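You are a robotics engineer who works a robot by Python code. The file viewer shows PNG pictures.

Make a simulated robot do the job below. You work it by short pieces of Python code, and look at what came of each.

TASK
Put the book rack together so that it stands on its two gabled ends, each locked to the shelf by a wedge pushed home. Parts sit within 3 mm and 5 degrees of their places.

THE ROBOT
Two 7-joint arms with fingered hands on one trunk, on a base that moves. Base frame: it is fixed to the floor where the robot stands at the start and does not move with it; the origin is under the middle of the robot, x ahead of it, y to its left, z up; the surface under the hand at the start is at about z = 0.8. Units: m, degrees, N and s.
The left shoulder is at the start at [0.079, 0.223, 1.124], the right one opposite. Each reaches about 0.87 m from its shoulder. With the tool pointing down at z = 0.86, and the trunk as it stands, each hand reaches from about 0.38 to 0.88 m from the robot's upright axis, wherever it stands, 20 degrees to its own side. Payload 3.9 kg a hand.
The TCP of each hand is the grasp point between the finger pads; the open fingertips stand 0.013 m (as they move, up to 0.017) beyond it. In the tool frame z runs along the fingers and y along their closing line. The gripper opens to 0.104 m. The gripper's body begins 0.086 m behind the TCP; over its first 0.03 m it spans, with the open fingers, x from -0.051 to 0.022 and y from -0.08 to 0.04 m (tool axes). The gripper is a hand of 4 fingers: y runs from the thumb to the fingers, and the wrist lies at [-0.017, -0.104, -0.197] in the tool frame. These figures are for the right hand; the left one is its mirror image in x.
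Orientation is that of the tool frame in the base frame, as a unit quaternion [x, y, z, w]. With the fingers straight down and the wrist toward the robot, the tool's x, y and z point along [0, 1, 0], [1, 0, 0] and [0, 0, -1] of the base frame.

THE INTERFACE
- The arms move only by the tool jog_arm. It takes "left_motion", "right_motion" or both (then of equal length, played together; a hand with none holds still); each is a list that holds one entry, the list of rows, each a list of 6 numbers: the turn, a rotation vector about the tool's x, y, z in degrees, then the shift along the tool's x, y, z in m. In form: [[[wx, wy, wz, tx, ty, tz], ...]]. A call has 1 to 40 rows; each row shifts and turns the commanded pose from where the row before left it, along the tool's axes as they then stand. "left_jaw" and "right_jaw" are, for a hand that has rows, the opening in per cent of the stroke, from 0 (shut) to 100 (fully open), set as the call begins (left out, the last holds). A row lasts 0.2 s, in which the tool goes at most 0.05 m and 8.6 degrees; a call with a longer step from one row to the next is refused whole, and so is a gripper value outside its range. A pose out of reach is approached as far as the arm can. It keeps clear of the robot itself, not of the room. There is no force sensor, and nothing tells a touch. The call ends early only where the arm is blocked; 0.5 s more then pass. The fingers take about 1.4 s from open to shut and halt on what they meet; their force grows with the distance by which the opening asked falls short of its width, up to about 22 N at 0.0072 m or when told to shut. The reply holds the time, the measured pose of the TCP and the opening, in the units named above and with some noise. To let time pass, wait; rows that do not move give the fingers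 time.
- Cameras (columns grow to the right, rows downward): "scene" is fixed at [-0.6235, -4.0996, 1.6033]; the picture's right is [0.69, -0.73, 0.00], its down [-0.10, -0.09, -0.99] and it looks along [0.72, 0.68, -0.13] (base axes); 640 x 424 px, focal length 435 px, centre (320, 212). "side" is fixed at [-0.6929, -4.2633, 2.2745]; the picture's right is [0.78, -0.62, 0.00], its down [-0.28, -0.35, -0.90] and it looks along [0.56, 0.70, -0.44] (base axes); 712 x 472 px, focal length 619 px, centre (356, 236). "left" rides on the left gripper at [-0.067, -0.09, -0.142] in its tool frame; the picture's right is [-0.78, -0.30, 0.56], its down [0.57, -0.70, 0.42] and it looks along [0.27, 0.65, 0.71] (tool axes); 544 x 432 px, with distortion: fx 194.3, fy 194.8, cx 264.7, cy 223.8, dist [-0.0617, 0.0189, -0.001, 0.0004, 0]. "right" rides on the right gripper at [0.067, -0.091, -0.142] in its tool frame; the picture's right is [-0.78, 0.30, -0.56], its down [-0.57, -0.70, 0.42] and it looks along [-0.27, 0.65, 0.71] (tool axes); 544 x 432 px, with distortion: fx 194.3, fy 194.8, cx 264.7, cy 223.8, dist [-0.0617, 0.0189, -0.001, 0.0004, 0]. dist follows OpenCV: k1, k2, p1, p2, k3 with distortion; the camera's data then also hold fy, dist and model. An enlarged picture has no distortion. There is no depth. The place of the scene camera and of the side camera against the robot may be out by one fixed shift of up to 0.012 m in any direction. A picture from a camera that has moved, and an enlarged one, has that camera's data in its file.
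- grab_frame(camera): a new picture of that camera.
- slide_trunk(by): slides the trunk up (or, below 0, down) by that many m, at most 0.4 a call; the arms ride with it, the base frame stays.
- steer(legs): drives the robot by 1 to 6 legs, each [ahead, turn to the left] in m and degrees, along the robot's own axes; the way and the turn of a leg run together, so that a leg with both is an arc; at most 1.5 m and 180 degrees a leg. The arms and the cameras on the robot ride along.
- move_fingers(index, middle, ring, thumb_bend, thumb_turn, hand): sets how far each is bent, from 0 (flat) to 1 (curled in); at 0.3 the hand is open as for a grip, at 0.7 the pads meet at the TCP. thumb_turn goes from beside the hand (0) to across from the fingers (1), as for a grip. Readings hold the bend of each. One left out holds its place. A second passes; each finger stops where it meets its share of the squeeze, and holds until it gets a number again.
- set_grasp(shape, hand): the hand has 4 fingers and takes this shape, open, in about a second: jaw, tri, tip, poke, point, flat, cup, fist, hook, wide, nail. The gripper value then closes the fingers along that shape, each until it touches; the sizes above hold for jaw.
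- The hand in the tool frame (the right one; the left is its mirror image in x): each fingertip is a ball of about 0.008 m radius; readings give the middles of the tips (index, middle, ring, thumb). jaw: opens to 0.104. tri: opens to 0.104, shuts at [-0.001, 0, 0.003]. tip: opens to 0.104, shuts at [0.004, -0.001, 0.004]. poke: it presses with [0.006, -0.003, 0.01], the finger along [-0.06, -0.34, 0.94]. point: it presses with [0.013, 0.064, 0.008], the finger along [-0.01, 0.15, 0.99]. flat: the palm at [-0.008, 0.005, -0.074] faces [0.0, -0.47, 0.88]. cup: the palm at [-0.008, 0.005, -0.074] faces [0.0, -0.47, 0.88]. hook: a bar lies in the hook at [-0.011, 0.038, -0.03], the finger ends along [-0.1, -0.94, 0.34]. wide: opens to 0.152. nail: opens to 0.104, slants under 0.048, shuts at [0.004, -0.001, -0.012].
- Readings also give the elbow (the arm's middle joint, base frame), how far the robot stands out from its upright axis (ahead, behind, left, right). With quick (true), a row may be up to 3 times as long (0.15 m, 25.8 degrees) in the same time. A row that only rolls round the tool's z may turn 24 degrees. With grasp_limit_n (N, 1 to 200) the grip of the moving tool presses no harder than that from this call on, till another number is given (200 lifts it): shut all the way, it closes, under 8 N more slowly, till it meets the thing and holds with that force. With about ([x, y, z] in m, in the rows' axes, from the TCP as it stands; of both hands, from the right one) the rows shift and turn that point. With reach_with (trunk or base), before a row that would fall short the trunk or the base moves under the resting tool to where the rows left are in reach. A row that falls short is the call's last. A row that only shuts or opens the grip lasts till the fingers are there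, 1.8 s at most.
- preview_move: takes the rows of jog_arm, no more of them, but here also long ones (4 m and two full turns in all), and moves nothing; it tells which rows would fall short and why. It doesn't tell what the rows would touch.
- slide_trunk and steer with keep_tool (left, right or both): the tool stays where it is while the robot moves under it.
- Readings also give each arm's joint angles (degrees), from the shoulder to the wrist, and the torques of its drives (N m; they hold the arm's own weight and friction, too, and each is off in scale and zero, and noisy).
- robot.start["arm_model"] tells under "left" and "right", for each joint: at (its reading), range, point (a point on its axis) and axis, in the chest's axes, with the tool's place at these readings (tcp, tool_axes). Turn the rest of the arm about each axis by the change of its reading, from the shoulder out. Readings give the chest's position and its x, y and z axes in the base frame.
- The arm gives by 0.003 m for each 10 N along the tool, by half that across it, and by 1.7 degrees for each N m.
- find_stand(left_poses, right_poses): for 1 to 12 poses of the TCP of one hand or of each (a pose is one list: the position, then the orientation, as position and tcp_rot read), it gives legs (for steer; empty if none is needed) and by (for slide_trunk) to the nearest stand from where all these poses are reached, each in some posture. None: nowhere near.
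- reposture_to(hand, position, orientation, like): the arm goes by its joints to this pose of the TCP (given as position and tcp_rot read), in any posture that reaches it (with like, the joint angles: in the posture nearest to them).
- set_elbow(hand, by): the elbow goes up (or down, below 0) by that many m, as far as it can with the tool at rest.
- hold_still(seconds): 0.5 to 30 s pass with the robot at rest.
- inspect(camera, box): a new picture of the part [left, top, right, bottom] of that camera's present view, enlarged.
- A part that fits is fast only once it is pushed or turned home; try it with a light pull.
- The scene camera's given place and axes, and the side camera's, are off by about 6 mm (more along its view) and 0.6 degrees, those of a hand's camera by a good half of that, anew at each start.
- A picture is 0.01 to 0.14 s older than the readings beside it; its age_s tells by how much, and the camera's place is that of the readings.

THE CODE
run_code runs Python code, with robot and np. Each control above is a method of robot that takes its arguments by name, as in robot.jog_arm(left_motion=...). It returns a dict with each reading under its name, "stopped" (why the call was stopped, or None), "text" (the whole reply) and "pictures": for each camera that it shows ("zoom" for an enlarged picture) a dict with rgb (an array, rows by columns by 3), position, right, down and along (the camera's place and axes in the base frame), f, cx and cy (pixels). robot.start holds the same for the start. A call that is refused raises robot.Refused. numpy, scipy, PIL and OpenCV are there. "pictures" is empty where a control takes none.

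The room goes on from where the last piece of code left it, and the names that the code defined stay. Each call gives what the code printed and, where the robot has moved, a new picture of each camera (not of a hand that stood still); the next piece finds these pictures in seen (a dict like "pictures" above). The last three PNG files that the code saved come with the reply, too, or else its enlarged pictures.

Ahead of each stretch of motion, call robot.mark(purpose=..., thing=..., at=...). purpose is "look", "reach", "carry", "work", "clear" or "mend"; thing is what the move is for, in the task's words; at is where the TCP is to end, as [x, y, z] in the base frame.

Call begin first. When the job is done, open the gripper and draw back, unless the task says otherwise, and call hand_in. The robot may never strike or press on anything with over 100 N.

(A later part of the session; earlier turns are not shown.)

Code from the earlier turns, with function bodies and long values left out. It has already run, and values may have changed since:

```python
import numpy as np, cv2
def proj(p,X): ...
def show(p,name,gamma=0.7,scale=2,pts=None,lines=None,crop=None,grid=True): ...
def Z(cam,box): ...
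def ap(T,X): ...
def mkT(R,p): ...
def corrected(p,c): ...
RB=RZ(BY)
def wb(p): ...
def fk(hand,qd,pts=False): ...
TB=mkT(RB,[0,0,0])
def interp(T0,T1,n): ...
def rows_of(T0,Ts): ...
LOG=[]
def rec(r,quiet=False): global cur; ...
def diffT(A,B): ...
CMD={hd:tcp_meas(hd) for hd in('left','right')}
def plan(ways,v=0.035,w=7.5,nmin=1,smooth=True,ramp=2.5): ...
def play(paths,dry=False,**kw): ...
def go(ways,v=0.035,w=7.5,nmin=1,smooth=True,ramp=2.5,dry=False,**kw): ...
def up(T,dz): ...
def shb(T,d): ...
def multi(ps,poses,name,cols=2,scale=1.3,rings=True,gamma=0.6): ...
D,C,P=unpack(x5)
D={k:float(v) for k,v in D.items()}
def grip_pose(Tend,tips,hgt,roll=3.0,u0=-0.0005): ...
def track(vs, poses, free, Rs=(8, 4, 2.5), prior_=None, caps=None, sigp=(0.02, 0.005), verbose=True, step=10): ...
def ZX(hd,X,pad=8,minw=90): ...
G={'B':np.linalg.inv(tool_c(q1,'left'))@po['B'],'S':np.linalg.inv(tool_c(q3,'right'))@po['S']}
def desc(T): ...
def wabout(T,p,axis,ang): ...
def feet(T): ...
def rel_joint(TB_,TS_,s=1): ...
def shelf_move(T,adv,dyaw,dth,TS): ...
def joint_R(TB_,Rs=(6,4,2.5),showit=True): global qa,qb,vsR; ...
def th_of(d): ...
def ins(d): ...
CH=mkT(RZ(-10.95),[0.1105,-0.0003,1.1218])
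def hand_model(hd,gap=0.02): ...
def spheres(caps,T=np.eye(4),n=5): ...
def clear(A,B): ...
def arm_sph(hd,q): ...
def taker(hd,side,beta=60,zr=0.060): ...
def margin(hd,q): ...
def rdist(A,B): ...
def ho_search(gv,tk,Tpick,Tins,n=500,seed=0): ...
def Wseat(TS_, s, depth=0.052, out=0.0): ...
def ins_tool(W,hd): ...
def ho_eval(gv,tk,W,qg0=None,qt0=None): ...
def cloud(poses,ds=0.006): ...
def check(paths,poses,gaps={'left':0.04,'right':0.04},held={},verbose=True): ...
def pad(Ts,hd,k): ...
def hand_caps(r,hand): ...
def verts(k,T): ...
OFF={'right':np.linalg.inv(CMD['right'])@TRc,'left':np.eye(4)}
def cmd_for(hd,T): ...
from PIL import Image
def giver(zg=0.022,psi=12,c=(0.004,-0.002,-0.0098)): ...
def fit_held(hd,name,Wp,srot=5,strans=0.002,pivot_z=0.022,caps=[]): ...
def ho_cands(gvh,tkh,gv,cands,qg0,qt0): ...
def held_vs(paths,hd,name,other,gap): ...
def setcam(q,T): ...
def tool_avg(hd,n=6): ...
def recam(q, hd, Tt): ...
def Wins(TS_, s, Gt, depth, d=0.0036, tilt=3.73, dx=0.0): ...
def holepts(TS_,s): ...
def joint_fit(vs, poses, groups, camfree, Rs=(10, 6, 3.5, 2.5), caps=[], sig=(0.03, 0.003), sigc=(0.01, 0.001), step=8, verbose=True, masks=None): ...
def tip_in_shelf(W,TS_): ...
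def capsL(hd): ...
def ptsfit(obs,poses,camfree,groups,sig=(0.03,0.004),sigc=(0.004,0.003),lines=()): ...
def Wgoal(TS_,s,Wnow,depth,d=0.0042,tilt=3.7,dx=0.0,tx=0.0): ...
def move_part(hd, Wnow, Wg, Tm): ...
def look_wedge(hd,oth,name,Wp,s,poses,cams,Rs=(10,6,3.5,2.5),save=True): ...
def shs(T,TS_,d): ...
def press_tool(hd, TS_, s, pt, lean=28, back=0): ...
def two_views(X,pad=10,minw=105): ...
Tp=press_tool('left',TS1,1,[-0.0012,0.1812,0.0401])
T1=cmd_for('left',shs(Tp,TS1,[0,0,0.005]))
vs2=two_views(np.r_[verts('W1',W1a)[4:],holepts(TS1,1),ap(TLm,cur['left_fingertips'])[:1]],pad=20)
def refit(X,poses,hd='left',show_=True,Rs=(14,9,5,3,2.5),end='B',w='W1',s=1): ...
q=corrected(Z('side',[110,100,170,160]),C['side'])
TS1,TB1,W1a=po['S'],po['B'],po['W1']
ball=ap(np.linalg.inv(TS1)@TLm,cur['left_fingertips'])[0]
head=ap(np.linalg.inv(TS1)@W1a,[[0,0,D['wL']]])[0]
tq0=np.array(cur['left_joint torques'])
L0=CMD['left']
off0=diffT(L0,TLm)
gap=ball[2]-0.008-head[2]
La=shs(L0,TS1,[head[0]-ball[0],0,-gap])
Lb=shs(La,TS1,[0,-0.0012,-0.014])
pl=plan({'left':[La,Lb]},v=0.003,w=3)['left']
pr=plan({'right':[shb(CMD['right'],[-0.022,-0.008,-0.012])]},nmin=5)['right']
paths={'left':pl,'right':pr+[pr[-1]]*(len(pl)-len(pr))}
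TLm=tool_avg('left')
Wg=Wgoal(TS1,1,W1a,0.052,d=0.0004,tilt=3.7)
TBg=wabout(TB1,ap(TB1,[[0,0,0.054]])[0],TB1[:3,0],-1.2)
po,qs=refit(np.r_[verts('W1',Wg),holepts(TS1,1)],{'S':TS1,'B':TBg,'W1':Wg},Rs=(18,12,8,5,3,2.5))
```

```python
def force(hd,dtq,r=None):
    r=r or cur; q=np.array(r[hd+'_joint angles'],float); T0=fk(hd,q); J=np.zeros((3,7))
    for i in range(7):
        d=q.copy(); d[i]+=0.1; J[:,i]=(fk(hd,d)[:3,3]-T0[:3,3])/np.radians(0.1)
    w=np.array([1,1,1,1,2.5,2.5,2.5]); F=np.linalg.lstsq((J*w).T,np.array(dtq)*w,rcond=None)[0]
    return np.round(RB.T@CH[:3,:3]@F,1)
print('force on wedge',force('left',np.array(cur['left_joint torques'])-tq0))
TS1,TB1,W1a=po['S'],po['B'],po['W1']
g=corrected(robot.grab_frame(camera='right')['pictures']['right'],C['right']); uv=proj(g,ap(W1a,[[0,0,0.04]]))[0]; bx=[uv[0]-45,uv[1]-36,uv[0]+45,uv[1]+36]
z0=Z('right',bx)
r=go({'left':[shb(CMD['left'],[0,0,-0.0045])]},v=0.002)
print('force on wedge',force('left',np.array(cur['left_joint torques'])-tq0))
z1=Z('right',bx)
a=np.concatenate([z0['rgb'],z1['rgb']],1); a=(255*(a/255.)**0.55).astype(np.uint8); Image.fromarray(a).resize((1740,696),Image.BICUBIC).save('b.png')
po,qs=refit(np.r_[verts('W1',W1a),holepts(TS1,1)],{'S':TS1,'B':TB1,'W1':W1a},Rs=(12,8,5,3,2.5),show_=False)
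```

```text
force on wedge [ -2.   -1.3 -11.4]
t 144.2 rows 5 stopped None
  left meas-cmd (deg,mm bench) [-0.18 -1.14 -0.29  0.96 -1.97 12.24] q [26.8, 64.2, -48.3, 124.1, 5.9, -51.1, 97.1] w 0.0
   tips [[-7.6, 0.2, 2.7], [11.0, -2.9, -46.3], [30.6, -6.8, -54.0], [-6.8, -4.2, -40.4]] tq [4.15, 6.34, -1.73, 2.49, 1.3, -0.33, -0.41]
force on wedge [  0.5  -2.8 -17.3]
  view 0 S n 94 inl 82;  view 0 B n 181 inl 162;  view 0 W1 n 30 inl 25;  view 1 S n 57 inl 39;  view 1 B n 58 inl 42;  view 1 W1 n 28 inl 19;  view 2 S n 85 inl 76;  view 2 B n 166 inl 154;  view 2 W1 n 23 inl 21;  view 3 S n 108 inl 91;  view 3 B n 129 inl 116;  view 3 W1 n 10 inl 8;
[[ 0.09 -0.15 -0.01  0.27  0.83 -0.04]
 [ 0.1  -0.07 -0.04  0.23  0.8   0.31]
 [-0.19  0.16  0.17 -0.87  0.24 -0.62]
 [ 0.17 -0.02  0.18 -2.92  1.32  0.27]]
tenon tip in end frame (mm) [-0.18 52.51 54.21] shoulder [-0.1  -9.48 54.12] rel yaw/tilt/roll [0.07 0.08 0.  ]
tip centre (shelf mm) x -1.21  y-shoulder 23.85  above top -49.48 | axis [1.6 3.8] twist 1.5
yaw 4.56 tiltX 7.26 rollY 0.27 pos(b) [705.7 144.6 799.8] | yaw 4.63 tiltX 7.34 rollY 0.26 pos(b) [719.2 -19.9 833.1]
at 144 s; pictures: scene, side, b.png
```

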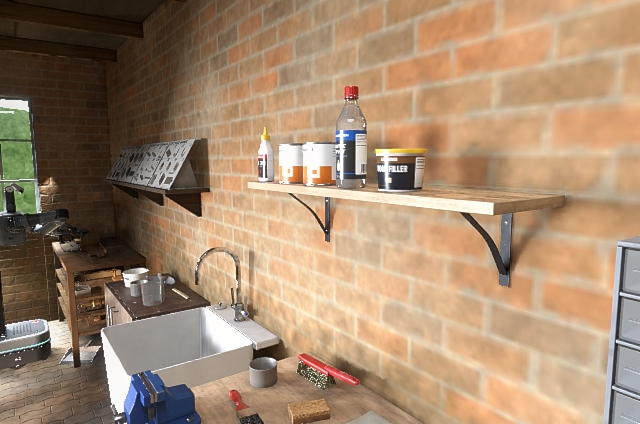

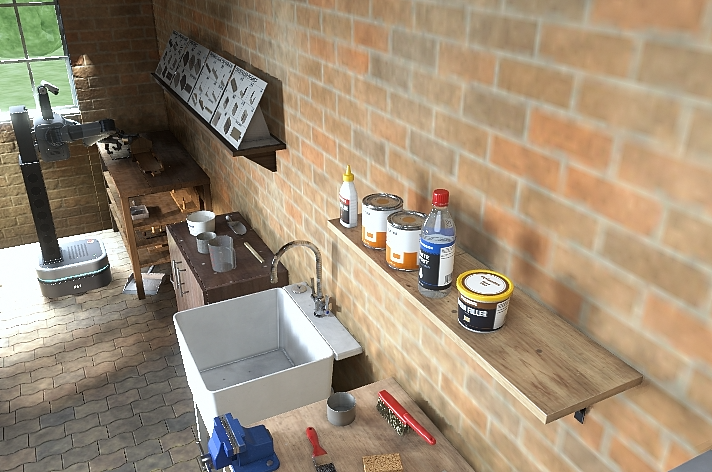

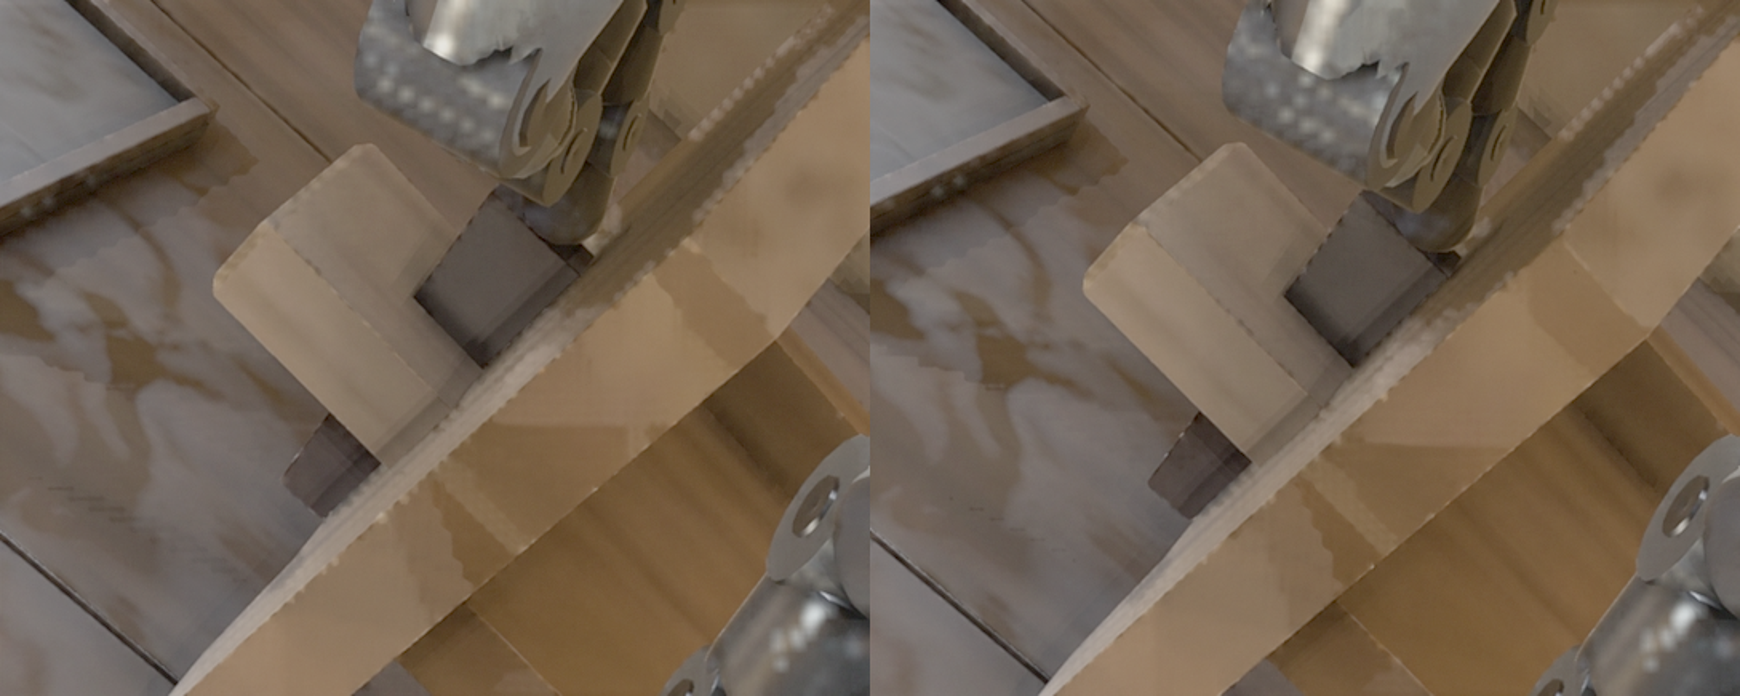

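```python
TS1,TB1,W1a=po['S'],po['B'],po['W1']
for l in LOG:
    if l['clock']<62: print(l['clock'],l['left_shape'],l['left_bend'],np.round(np.array(l['left_fingertips'])*1000).astype(int).tolist(),np.round(wb(l['left_position'])*1000).astype(int),np.round(l['left_joint angles']).astype(int))
print(desc(P['A'])); print(np.round(np.linalg.inv(TB)@P['A'],3)); print(np.round(G['B'],4)); print(D)
```

```text
1.8 jaw [0.3, 0.3, 0.3, 0.3, 0.98] [[-12, 59, 3], [12, 60, 4], [35, 59, 0], [0, -60, 1]] [ 584  395 1004] [  25   44   -2  128   40 -105   33]
7.7 jaw [0.3, 0.3, 0.3, 0.3, 0.98] [[-12, 59, 3], [12, 60, 4], [35, 59, 0], [0, -60, 1]] [ 584  396 1004] [  26   44   -2  128   40 -106   33]
8.6 jaw [0.3, 0.3, 0.3, 0.3, 0.98] [[-12, 59, 3], [12, 60, 4], [35, 59, 0], [0, -60, 1]] [ 584  396 1004] [  26   44   -2  128   40 -106   33]
9.6 wide [0.15, 0.16, 0.16, 0.0, 0.96] [[-15, 82, -14], [10, 82, -12], [38, 79, -13], [0, -84, -14]] [ 584  396 1004] [  26   44   -2  128   40 -106   33]
12.1 wide [0.14, 0.16, 0.12, 0.0, 0.96] [[-16, 82, -15], [12, 84, -12], [37, 84, -16], [0, -84, -14]] [ 646  299 1003] [  25   44   -2  128   40 -105   33]
13.4 fingers [0.24, 0.24, 0.09, 0.09, 0.96] [[-13, 69, -3], [11, 70, 2], [39, 87, -16], [-3, -67, -1]] [ 646  300 1003] [  25   44   -2  128   40 -105   33]
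17.1 fingers [0.25, 0.25, 0.05, 0.13, 0.96] [[-13, 65, 0], [11, 67, 3], [39, 92, -18], [-3, -67, -1]] [716 333 869] [  64   58  -69   95   57 -110  137]
18.2 fingers [0.24, 0.25, 0.05, 0.22, 0.96] [[-13, 67, -1], [11, 67, 3], [39, 92, -18], [-2, -68, -2]] [718 333 868] [  64   58  -69   95   57 -110  137]
19.4 fingers [0.24, 0.25, 0.05, 0.2, 0.96] [[-13, 67, -1], [11, 67, 3], [39, 92, -18], [-2, -68, -2]] [712 335 850] [  67   57  -74   91   62 -109  135]
21.1 fingers [0.22, 0.24, 0.05, 0.19, 0.96] [[-14, 69, -2], [10, 70, 3], [39, 92, -18], [-2, -68, -2]] [711 334 835] [  65   56  -74   91   61 -107  135]
22.5 fingers [0.27, 0.29, 0.05, 0.18, 0.96] [[-13, 63, 1], [11, 62, 4], [39, 92, -18], [-2, -68, -2]] [712 335 836] [  65   56  -74   90   61 -108  135]
23.5 fingers [0.26, 0.29, 0.05, 0.08, 0.95] [[-13, 65, 0], [11, 62, 3], [39, 92, -18], [-4, -61, 0]] [710 335 835] [  65   56  -74   91   61 -107  135]
24.5 fingers [0.26, 0.29, 0.05, 0.04, 0.95] [[-13, 65, 0], [11, 62, 3], [39, 92, -18], [-4, -61, 0]] [709 336 836] [  65   56  -74   91   61 -107  135]
26.4 fingers [0.26, 0.29, 0.05, 0.04, 0.95] [[-13, 65, 0], [11, 62, 4], [39, 92, -18], [-4, -61, 0]] [710 335 859] [  70   58  -76   92   65 -108  135]
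27.6 fingers [0.26, 0.29, 0.05, 0.04, 0.95] [[-13, 65, 0], [11, 62, 4], [39, 92, -18], [-4, -61, 0]] [710 335 858] [  70   58  -76   93   65 -108  135]
29.5 fingers [0.26, 0.29, 0.05, 0.04, 0.95] [[-13, 65, 0], [11, 62, 4], [39, 92, -18], [-4, -61, 0]] [710 335 857] [  70   58  -76   93   65 -108  135]
31.9 fingers [0.26, 0.29, 0.05, 0.04, 0.95] [[-13, 65, 0], [11, 62, 4], [39, 92, -18], [-4, -61, 0]] [710 335 857] [  70   58  -76   93   65 -108  135]
34.0 fingers [0.26, 0.29, 0.05, 0.04, 0.95] [[-13, 65, 0], [11, 62, 4], [39, 92, -18], [-4, -61, 0]] [710 335 857] [  70   58  -76   93   65 -108  135]
35.9 fingers [0.26, 0.29, 0.05, 0.04, 0.95] [[-13, 65, 0], [11, 62, 4], [39, 92, -18], [-4, -61, 0]] [710 336 857] [  70   58  -76   92   65 -108  135]
38.0 fingers [0.26, 0.28, 0.05, 0.04, 0.95] [[-13, 65, 0], [11, 62, 4], [39, 92, -18], [-4, -61, 0]] [713 336 890] [  79   62  -84   94   72 -107  136]
42.0 fingers [0.26, 0.28, 0.05, 0.04, 0.95] [[-13, 65, 0], [11, 64, 3], [39, 92, -18], [-5, -59, 0]] [688 142 935] [ 54  70 -51 100 122 -66 120]
43.6 fingers [0.26, 0.28, 0.05, 0.04, 0.95] [[-13, 64, 0], [11, 64, 3], [39, 92, -18], [-4, -60, 0]] [705 137 922] [ 53  72 -54 106 114 -53 133]
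44.8 fingers [0.22, 0.24, 0.05, 0.05, 0.95] [[-12, 69, -1], [11, 70, 4], [39, 92, -18], [-4, -61, -1]] [704 138 922] [ 53  72 -54 106 114 -53 133]
46.1 fingers [0.22, 0.25, 0.05, 0.04, 0.95] [[-12, 69, -1], [11, 68, 3], [39, 92, -18], [-4, -64, 1]] [705 138 925] [ 53  72 -54 106 114 -53 133]
47.8 fingers [0.22, 0.24, 0.05, 0.35, 0.95] [[-14, 70, -3], [11, 70, 2], [39, 92, -18], [-6, -60, 1]] [703 148 924] [ 59  73 -57 109 106 -60 141]
50.7 fingers [0.22, 0.24, 0.05, 0.35, 0.95] [[-13, 70, -2], [11, 69, 3], [39, 92, -18], [-5, -58, 2]] [699 161 937] [ 69  70 -62 110  95 -77 153]
52.1 fingers [0.22, 0.24, 0.05, 0.35, 0.95] [[-13, 70, -2], [11, 69, 3], [39, 92, -18], [-5, -58, 2]] [700 161 937] [ 69  70 -62 110  95 -77 153]
54.0 fingers [0.22, 0.24, 0.05, 0.35, 0.95] [[-13, 70, -2], [11, 69, 3], [39, 92, -18], [-5, -58, 2]] [700 161 937] [ 69  70 -62 110  95 -77 153]
56.0 fingers [0.22, 0.24, 0.05, 0.35, 0.95] [[-13, 70, -2], [11, 69, 3], [39, 92, -18], [-5, -58, 2]] [700 161 937] [ 69  70 -63 110  94 -76 153]
yaw -0.08 tiltX 90.00 rollY 0.00 pos(b) [713.6 679.1 828.9]
[[ 1.     0.    -0.001  0.714]
 [-0.001  0.    -1.     0.679]
 [ 0.     1.     0.     0.829]
 [ 0.     0.     0.     1.   ]]
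[[-0.9946 -0.1032 -0.0077 -0.0008]
 [-0.0072  0.1431 -0.9897  0.1224]
 [ 0.1032 -0.9843 -0.1431  0.0135]
 [ 0.      0.      0.      1.    ]]
{'eW': 0.15001438852571944, 'eH': 0.17504077918361483, 'eHs': 0.13499162561852865, 'ewt': 0.028112815309418643, 'et': 0.017551660332792964, 'ewf': 0.08859208859382815, 'ehn': 0.017936888075172214, 'ewn': 0.05720691692751775, 'mw': 0.05080418986696446, 'm0': 0.04474369460127479, 'mh': 0.018621264659493864, 'sL': 0.30060712944567425, 'sW': 0.13000887249565174, 'st': 0.01778179569353747, 'tw': 0.04980340663685623, 'tl': 0.062107965951316145, 'hw': 0.01281417165635977, 'h0': 0.01607873570412905, 'h1': 0.03572029287182363, 'lt': 0.011455685778293727, 'lh': 0.022006737431854887, 'tc': 0.0018152837341686386, 'w0': 0.010884796719167745, 'w1': 0.020545449225387962, 'wL': 0.07347826296603549, 'wt': 0.01156755614713347}
at 144 s; pictures: none, as the robot has not moved
```

```python
tips0=[[-0.0125,0.0625,0.002],[0.011,0.063,0.004]]
TgA=grip_pose(P['A'],tips0,0.001,roll=3.0); print(np.round(wb(TgA[:3,3])*1000,1),np.round(RB.T@TgA[:3,:3],2).T.tolist())
ThA=up(TgA,0.065)
L0=CMD['left']; La=shs(L0,TS1,[0,0.003,0.028]); Lb=shb(La,[0,0.04,0.02]); Lb=mkT(interp(La,ThA,8)[0][:3,:3],Lb[:3,3])
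Lc=up(interp(Lb,ThA,2)[0],0.03)
paths=plan({'left':[La,Lb,Lc,ThA]},v=0.04,w=7.5)
PO={'B':TB1,'S':TS1,'A':P['A'],'W2':P['W2']}
check(paths,PO,gaps={'left':0.0,'right':0.03})
play(paths,dry=True)
print(robot.preview_move(left_motion=[rows_of(CMD['left'],[Lb,Lc,ThA,TgA])])['text'])
```

```text
[712.3 562.3 832.9] [[-1.0, 0.0, 0.05], [0.0, 1.0, -0.0], [-0.05, 0.0, -1.0]]
L hand, arm, low [held, low] | R hand, arm, low [held, low] | between (mm)
[[  3 113  76  59 242  85  25]
 [  6 125  98  59 242  85  40]
 [ 35 144 113  59 242  85  66]
 [ 57 159 119  59 242  85  90]
 [ 79 172 124  59 242  85 115]
 [107 185 127  59 242  85 142]
 [138 196 128  59 242  85 171]
 [117 208 129  59 242  85 173]
 [ 98 219 128  59 242  85 173]
 [ 87 231 125  59 242  85 172]
 [ 80 244 118  59 242  85 172]
 [ 70 244 108  59 242  85 172]
 [ 58 228  96  59 242  85 170]
 [ 49 215  87  59 242  85 169]
 [ 46 211  84  59 242  85 168]]
end q {'left': array([  47.,   67.,  -45.,   78.,   44., -101.,  102.]), 'right': array([  95.,   41., -102.,  139.,   31.,  -87.,  122.])}
PREVIEW 15 rows: every row is in reach
left fingertips at the last pose, as now bent (base frame): [[0.813, 0.414, 0.895], [0.797, 0.414, 0.945], [0.778, 0.413, 0.954], [0.814, 0.409, 0.938]]
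every row is in reach
left fingertips at the last pose, as now bent (base frame): [[0.813, 0.414, 0.83], [0.797, 0.414, 0.88], [0.778, 0.413, 0.889], [0.815, 0.409, 0.873]]
at 144 s; pictures: scene, side
```

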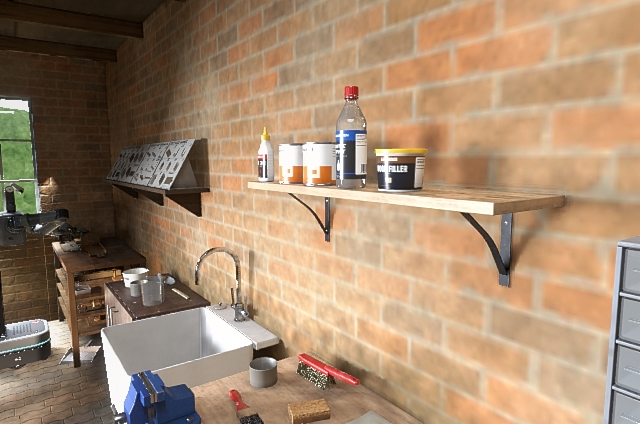

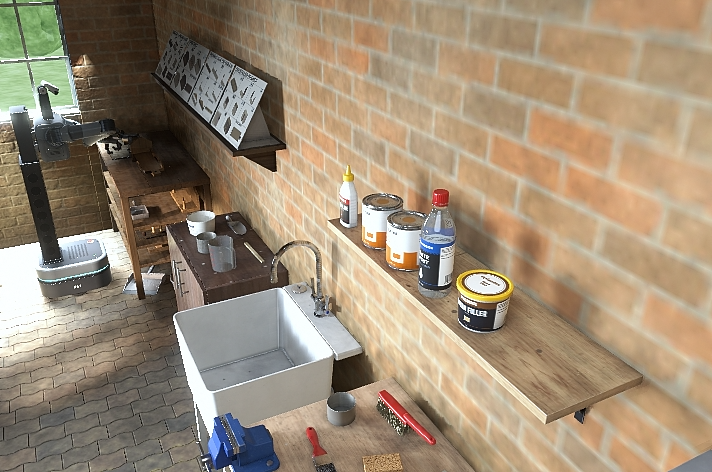

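```python
pl=[shb(L0,[0,0,0.004]),shb(L0,[0,0,0.011])]; CMD['left']=pl[-1]; pl+=plan({'left':[shs(pl[-1],TS1,[0,0.003,0.02]),Lb,Lc,ThA]},v=0.04,w=7.5)['left']; CMD['left']=L0
robot.mark(purpose='reach',thing='second gabled end',at=[round(float(x),3) for x in TgA[:3,3]])
r=play({'left':pl})
r=robot.move_fingers(index=0.28,middle=0.28,ring=0.05,thumb_bend=0.14,thumb_turn=1.0,hand='left'); rec(r); print(r['left_fingertips'])
z2=Z('right',bx)
a=np.concatenate([z1['rgb'],z2['rgb']],1); a=(255*(a/255.)**0.55).astype(np.uint8); Image.fromarray(a).resize((1740,696),Image.BICUBIC).save('b.png')
```

```text
t 148.1 rows 17 stopped None
  left meas-cmd (deg,mm bench) [-0.22 -0.03  0.15 -0.33 -0.95  1.97] q [47.8, 67.6, -45.3, 77.9, 44.6, -101.0, 102.5] w 0.0
   tips [[-7.6, 0.2, 2.7], [11.0, -2.9, -46.3], [30.6, -6.8, -54.0], [-6.8, -4.2, -40.4]] tq [16.33, 12.63, 6.57, 3.17, -1.4, 0.12, 0.1]
t 149.4 stopped None
  left [0.8063, 0.4152, 0.9003] [0.095, 0.995, 0.002, -0.025] w 0.0214 [0.61, 0.83, 0.87, 0.5, 0.96] [47.8, 67.6, -45.3, 77.9, 44.5, -100.9, 102.5]
  right [0.5321, -0.0247, 0.9022] [0.72, 0.686, 0.073, 0.073] w 0.0319 [0.7, 0.93, 0.95, 0.5, 1.0] [94.4, 42.4, -102.3, 139.6, 31.1, -86.3, 121.2]
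[[-0.0084, 0.0125, 0.0077], [0.0113, 0.0023, -0.0302], [0.0301, -0.004, -0.0408], [-0.0082, -0.0147, -0.0185]]
at 149 s; pictures: scene, left, side, b.png
```

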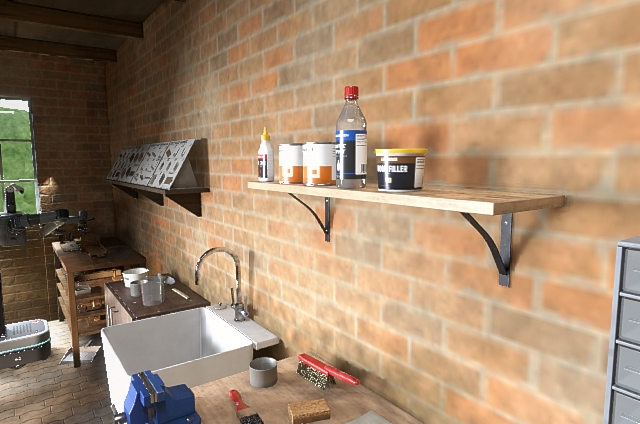

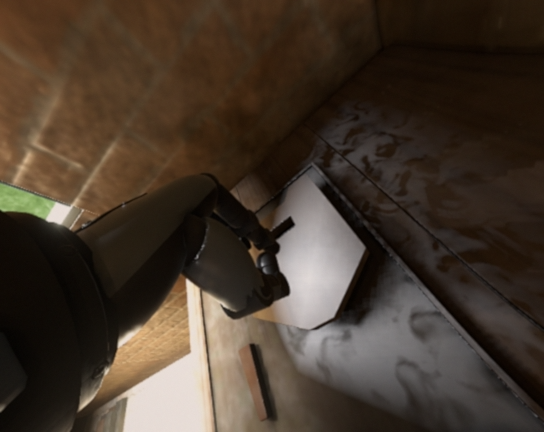

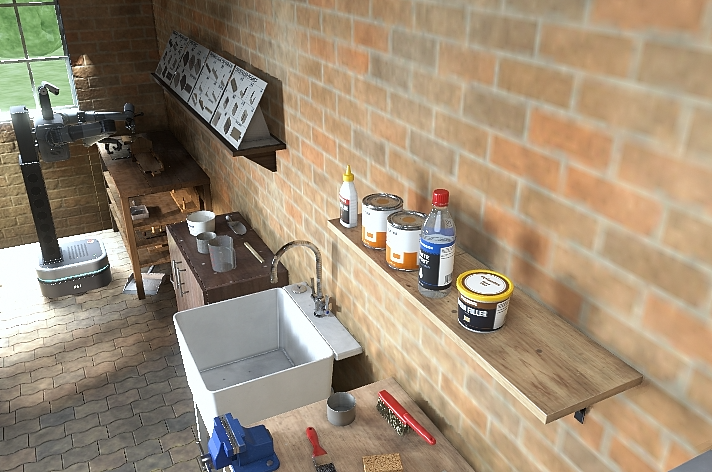

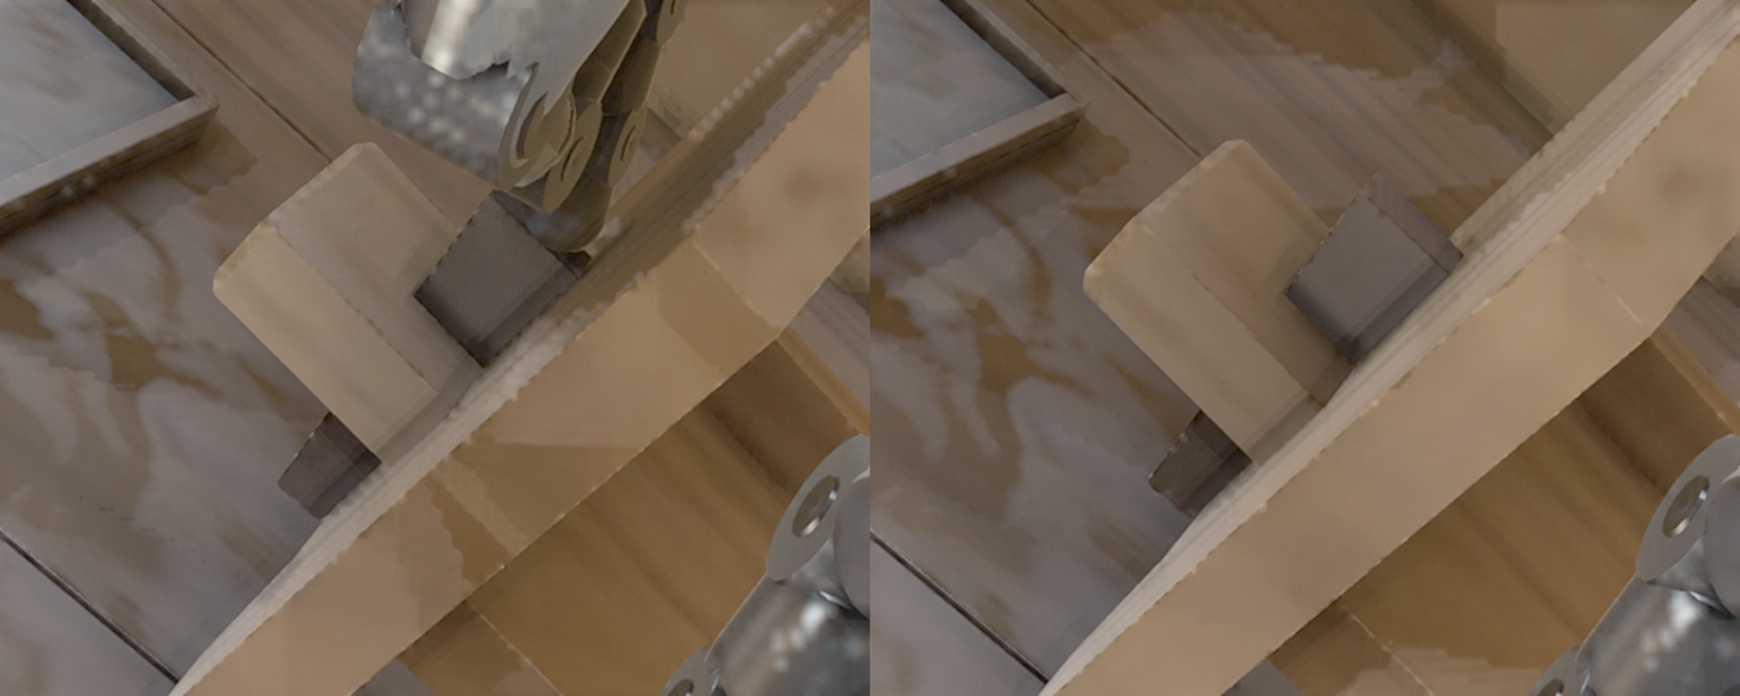

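```python
print(cur['text'][:300])
r=robot.grab_frame(camera='left'); print([k for k in r.keys()])
g=corrected(r['pictures']['left'],C['left'])
q=ZX('left',verts('A',P['A']),pad=10); multi([q],{'A':P['A']},'a.png',cols=1,scale=1.8)
```

```text
clock: 149.4
left_position: [0.8063, 0.4152, 0.9003]
left_tcp_rot: [0.095, 0.995, 0.002, -0.025]
left_gripper_width: 0.0214
left_shape: fingers
left_bend: [0.61, 0.83, 0.87, 0.5, 0.96]
left_fingertips: [[-0.0084, 0.0125, 0.0077], [0.0113, 0.0023, -0.0302], [0.0301, -0.004, -0.0408], [-0.0082, -0.014
['stopped', 'text', 'taken', 'pictures']
at 149 s; pictures: a.png
```

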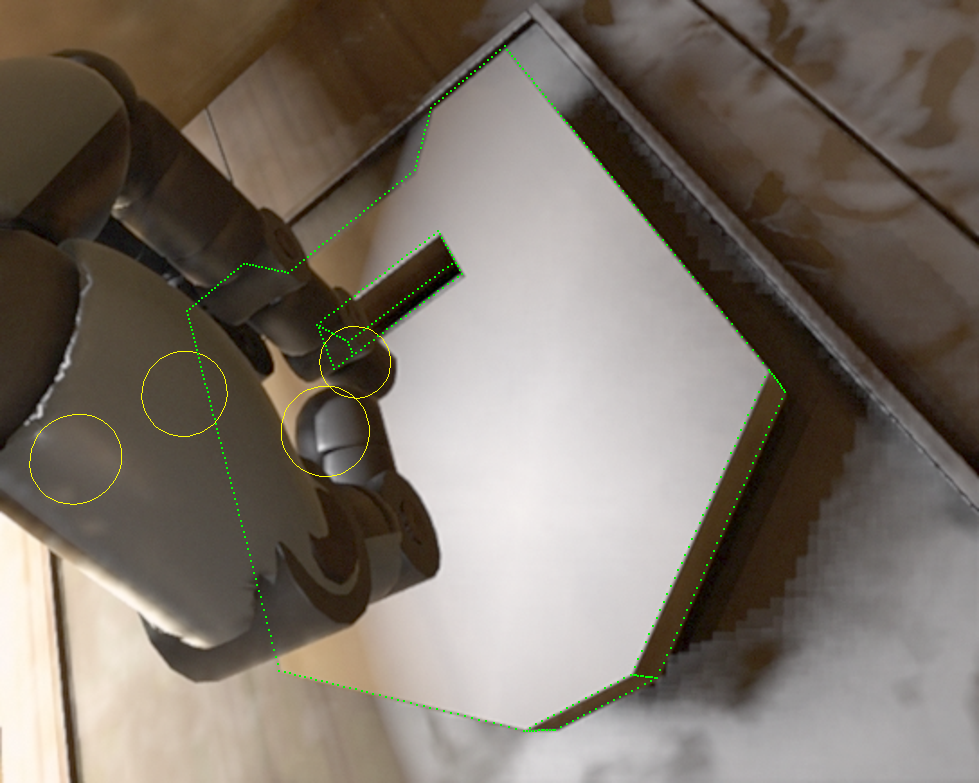

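```python
r=robot.set_grasp(shape='jaw',hand='left'); rec(r,True); print(r['clock'],r['left_bend'],r['left_fingertips'])
r=robot.move_fingers(index=0.28,middle=0.28,ring=0.05,thumb_bend=0.14,hand='left'); rec(r,True); print(r['clock'],r['left_bend'],r['left_fingertips'])
TLm=tool_avg('left'); q=recam(ZX('left',verts('A',P['A']),pad=10),'left',TLm)
PA=track([(q,['A'])],{'A':P['A']},['A'],Rs=(5,3,2.5),sigp=(0.002,0.003))['A']; print(desc(PA))
multi([q],{'A':PA},'a.png',cols=1,scale=1.8)
```

```text
150.3 [0.33, 0.33, 0.33, 0.36, 0.98] [[-0.0118, 0.0546, 0.004], [0.0104, 0.0563, 0.0042], [0.0343, 0.056, 0.0014], [-0.0006, -0.0582, 0.002]]
151.7 [0.3, 0.28, 0.1, 0.16, 0.97] [[-0.0124, 0.0573, 0.0032], [0.0106, 0.0624, 0.0044], [0.0375, 0.0865, -0.0133], [0.0012, -0.0722, -0.0041]]
track n 113 inl 102 med 0.24
   A moved [-0.04  0.06  0.05 -0.07 -1.54 -0.15] sd [0.09 0.06 0.1  0.12 0.17 0.08]
yaw 52.57 tiltX 89.93 rollY -52.59 pos(b) [713.5 679.2 827.3]
at 152 s; pictures: scene, left, side, a.png
```

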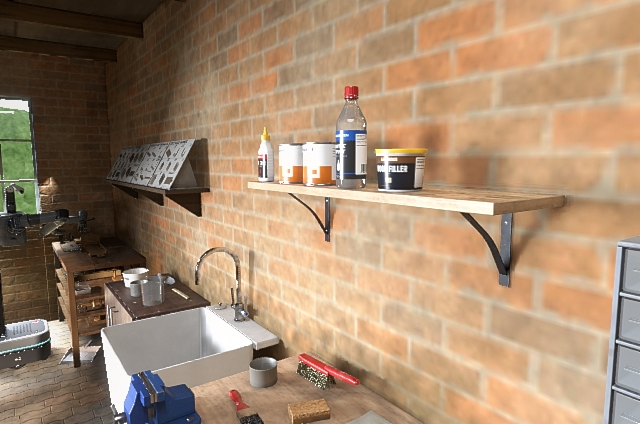

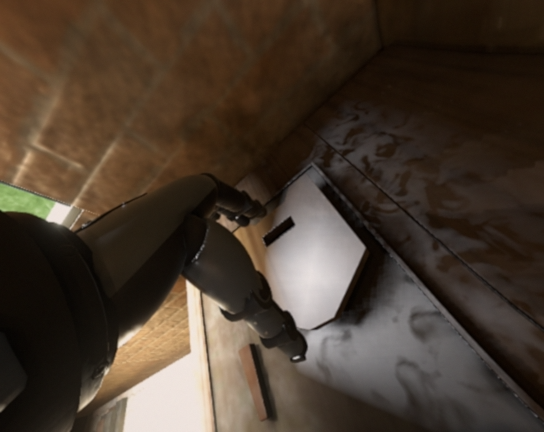

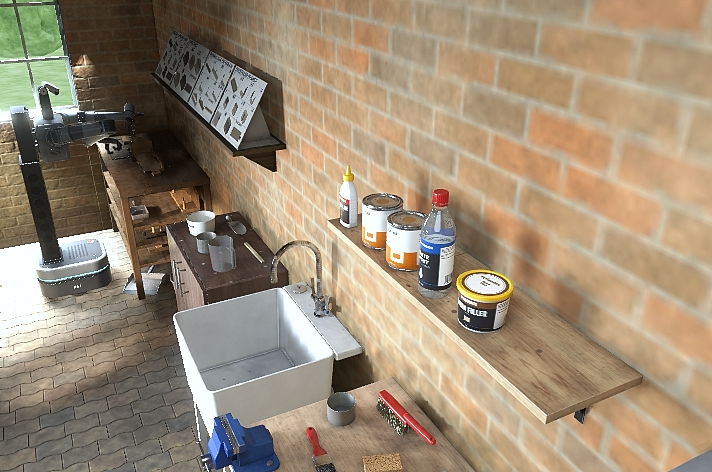

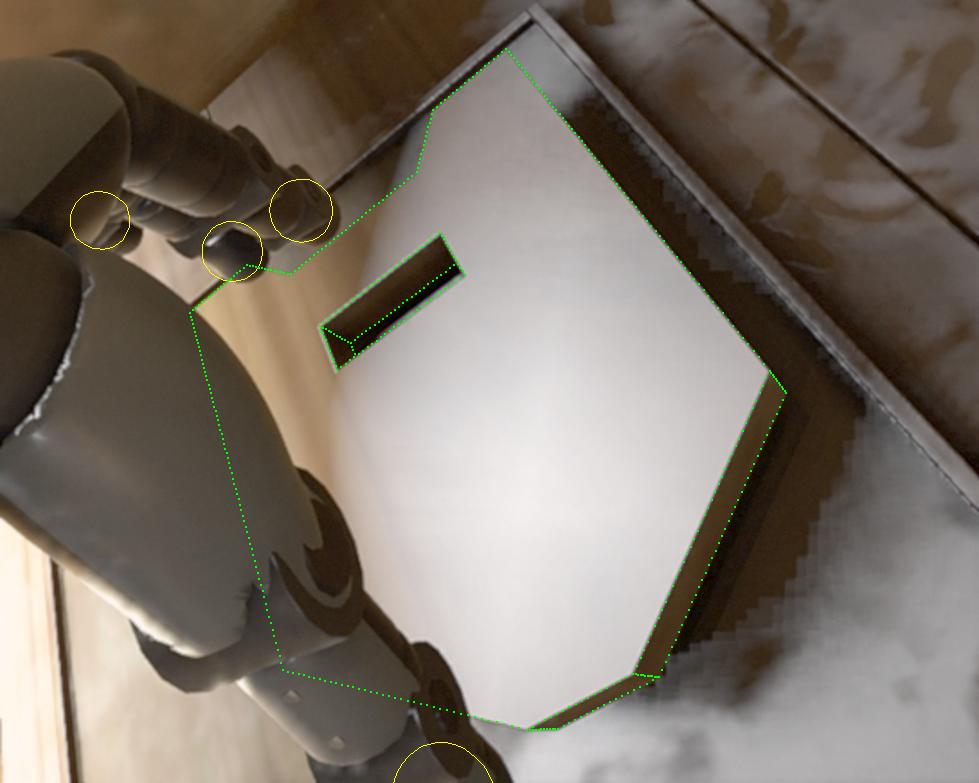

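```python
OFF['left']=np.linalg.inv(CMD['left'])@TLm
TgA=grip_pose(PA,[[-0.0124,0.0615,0.003],[0.0106,0.0624,0.0044]],0.001,roll=3.0)
r=go({'left':[cmd_for('left',up(TgA,0.021))]},v=0.012,nmin=6)
TLm=tool_avg('left'); print(r['left_bend'],'tips in A',np.round(ap(np.linalg.inv(PA)@TLm,cur['left_fingertips'])*1000,1))
```

```text
t 153.4 rows 7 stopped None
  left meas-cmd (deg,mm bench) [-0.18 -0.15  0.06  0.34 -2.63  0.45] q [45.0, 65.0, -46.5, 75.5, 42.5, -96.8, 104.2] w 0.1155
   tips [[-12.4, 57.3, 3.2], [10.6, 62.4, 4.4], [37.9, 92.1, -17.9], [1.2, -72.2, -4.1]] tq [16.25, 12.23, 5.93, 3.02, -1.44, 0.06, 0.09]
[0.3, 0.28, 0.05, 0.14, 0.97] tips in A [[ 11.6  23.2  59.9]
 [-11.4  23.2  54.8]
 [-37.5  46.9  25. ]
 [ -1.7  31.4 189.4]]
at 153 s; pictures: scene, left, side
```

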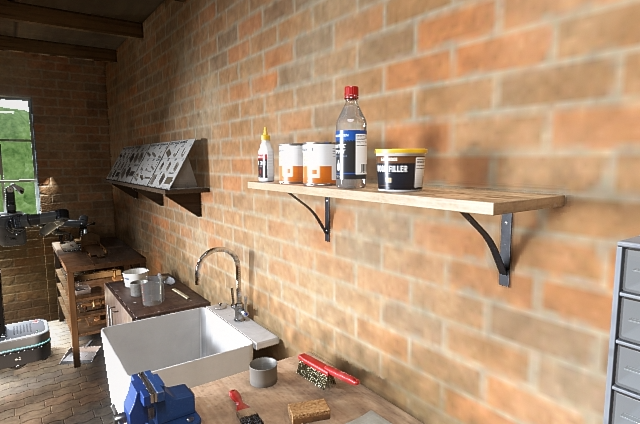

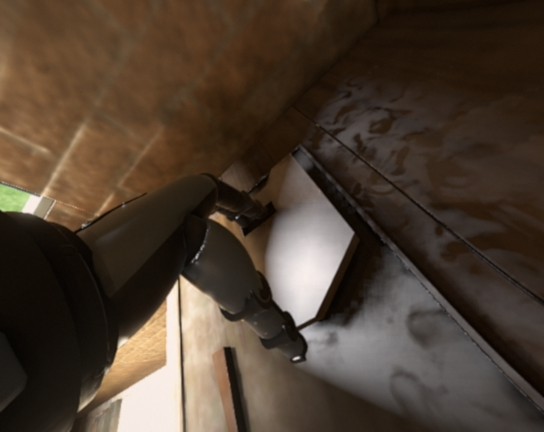

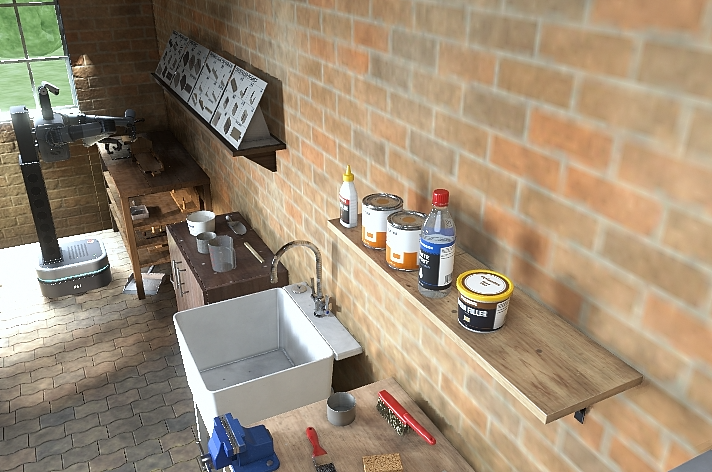

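```python
r=robot.move_fingers(index=0.247,hand='left'); rec(r,True); print(r['clock'],r['left_bend'],r['left_fingertips'])
TLm=tool_avg('left'); q=recam(ZX('left',verts('A',PA),pad=10),'left',TLm)
PA2=track([(q,['A'])],{'A':PA},['A'],Rs=(5,3,2.5),sigp=(0.002,0.003))['A']
print('tips in A',np.round(ap(np.linalg.inv(PA2)@TLm,cur['left_fingertips'])*1000,1))
q2=recam(ZX('left',ap(PA2,[[-0.03,0.009,0.04],[0.03,0.009,0.07],[0,0.03,0.05]]),pad=5,minw=70),'left',TLm)
multi([q,q2],{'A':PA2},'a.png',cols=2,scale=1.6)
```

```text
154.3 [0.3, 0.28, 0.05, 0.14, 0.97] [[-0.0124, 0.0573, 0.0032], [0.0106, 0.0624, 0.0044], [0.0379, 0.0921, -0.0179], [0.0012, -0.0722, -0.0041]]
track n 88 inl 86 med 0.17
   A moved [-0.01 -0.05  0.   -0.43  1.96  0.08] sd [0.08 0.06 0.1  0.11 0.18 0.12]
tips in A [[ 12.3  21.   59.7]
 [-10.8  21.   54.6]
 [-36.8  44.7  24.9]
 [ -0.9  29.1 189.2]]
at 154 s; pictures: scene, side, a.png
```

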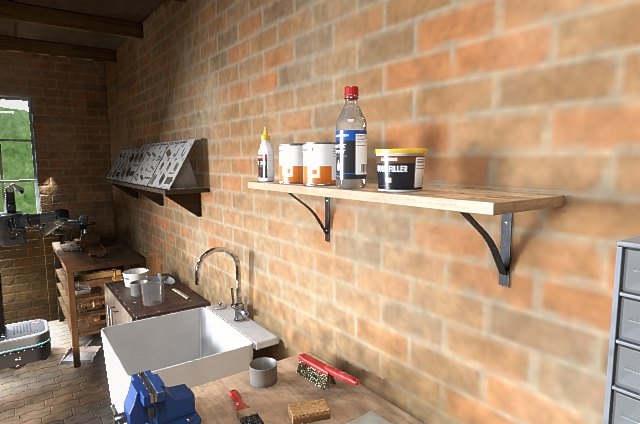

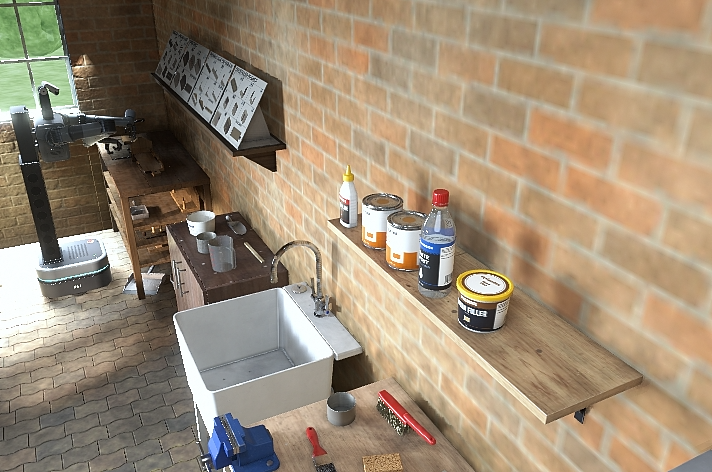

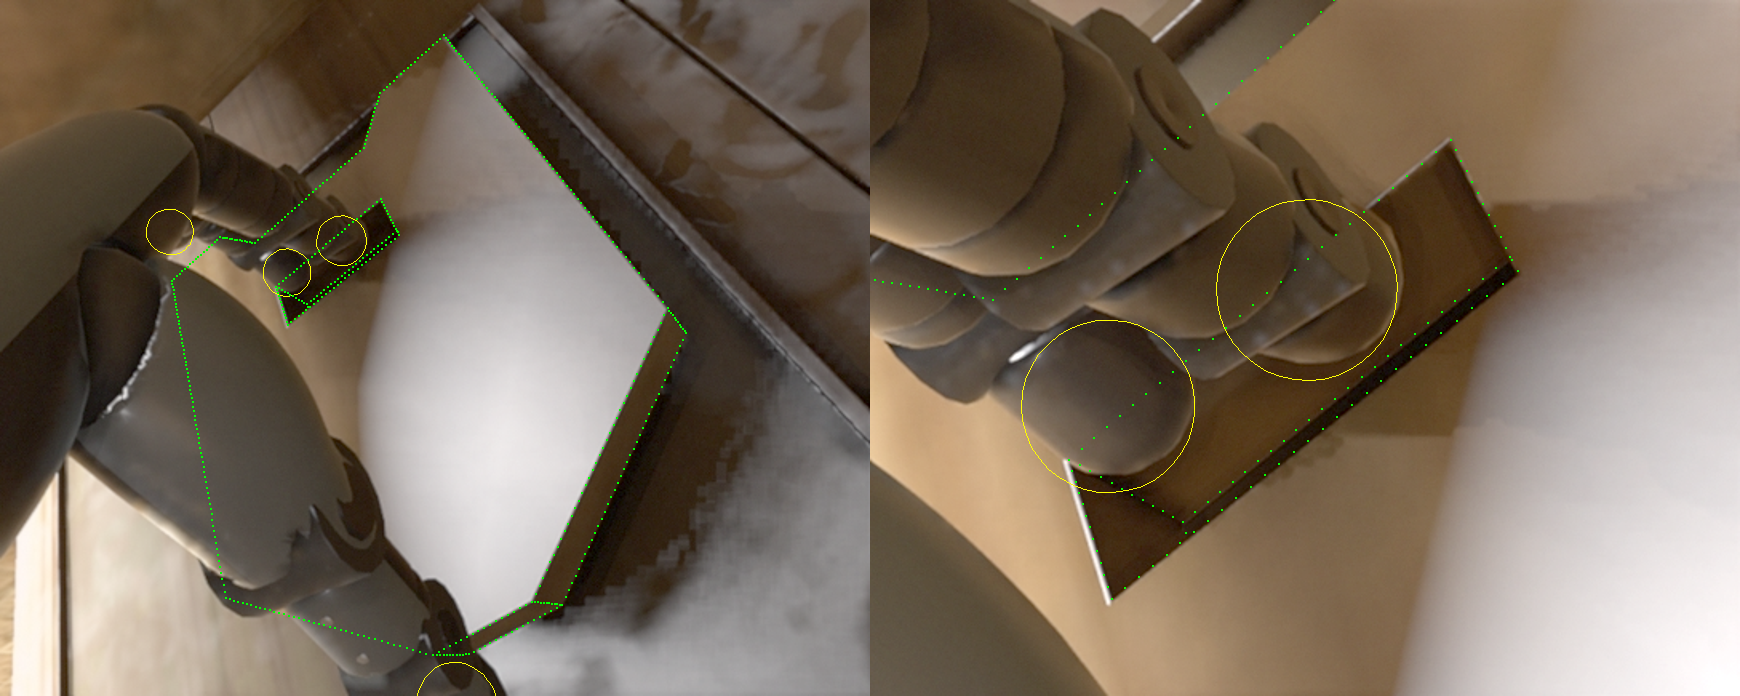

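```python
r=robot.move_fingers(index=0.215,hand='left'); rec(r,True); print(r['clock'],r['left_bend'],r['left_fingertips'])
q2=recam(ZX('left',ap(PA2,[[-0.03,0.009,0.04],[0.03,0.009,0.07],[0,0.03,0.05]]),pad=5,minw=70),'left',TLm)
multi([q2],{'A':PA2},'a.png',cols=1,scale=1.6)
```

```text
155.2 [0.3, 0.28, 0.05, 0.13, 0.97] [[-0.0124, 0.0573, 0.0032], [0.0106, 0.0624, 0.0044], [0.0379, 0.0921, -0.0179], [0.0012, -0.0722, -0.0041]]
at 155 s; pictures: scene, side, a.png
```

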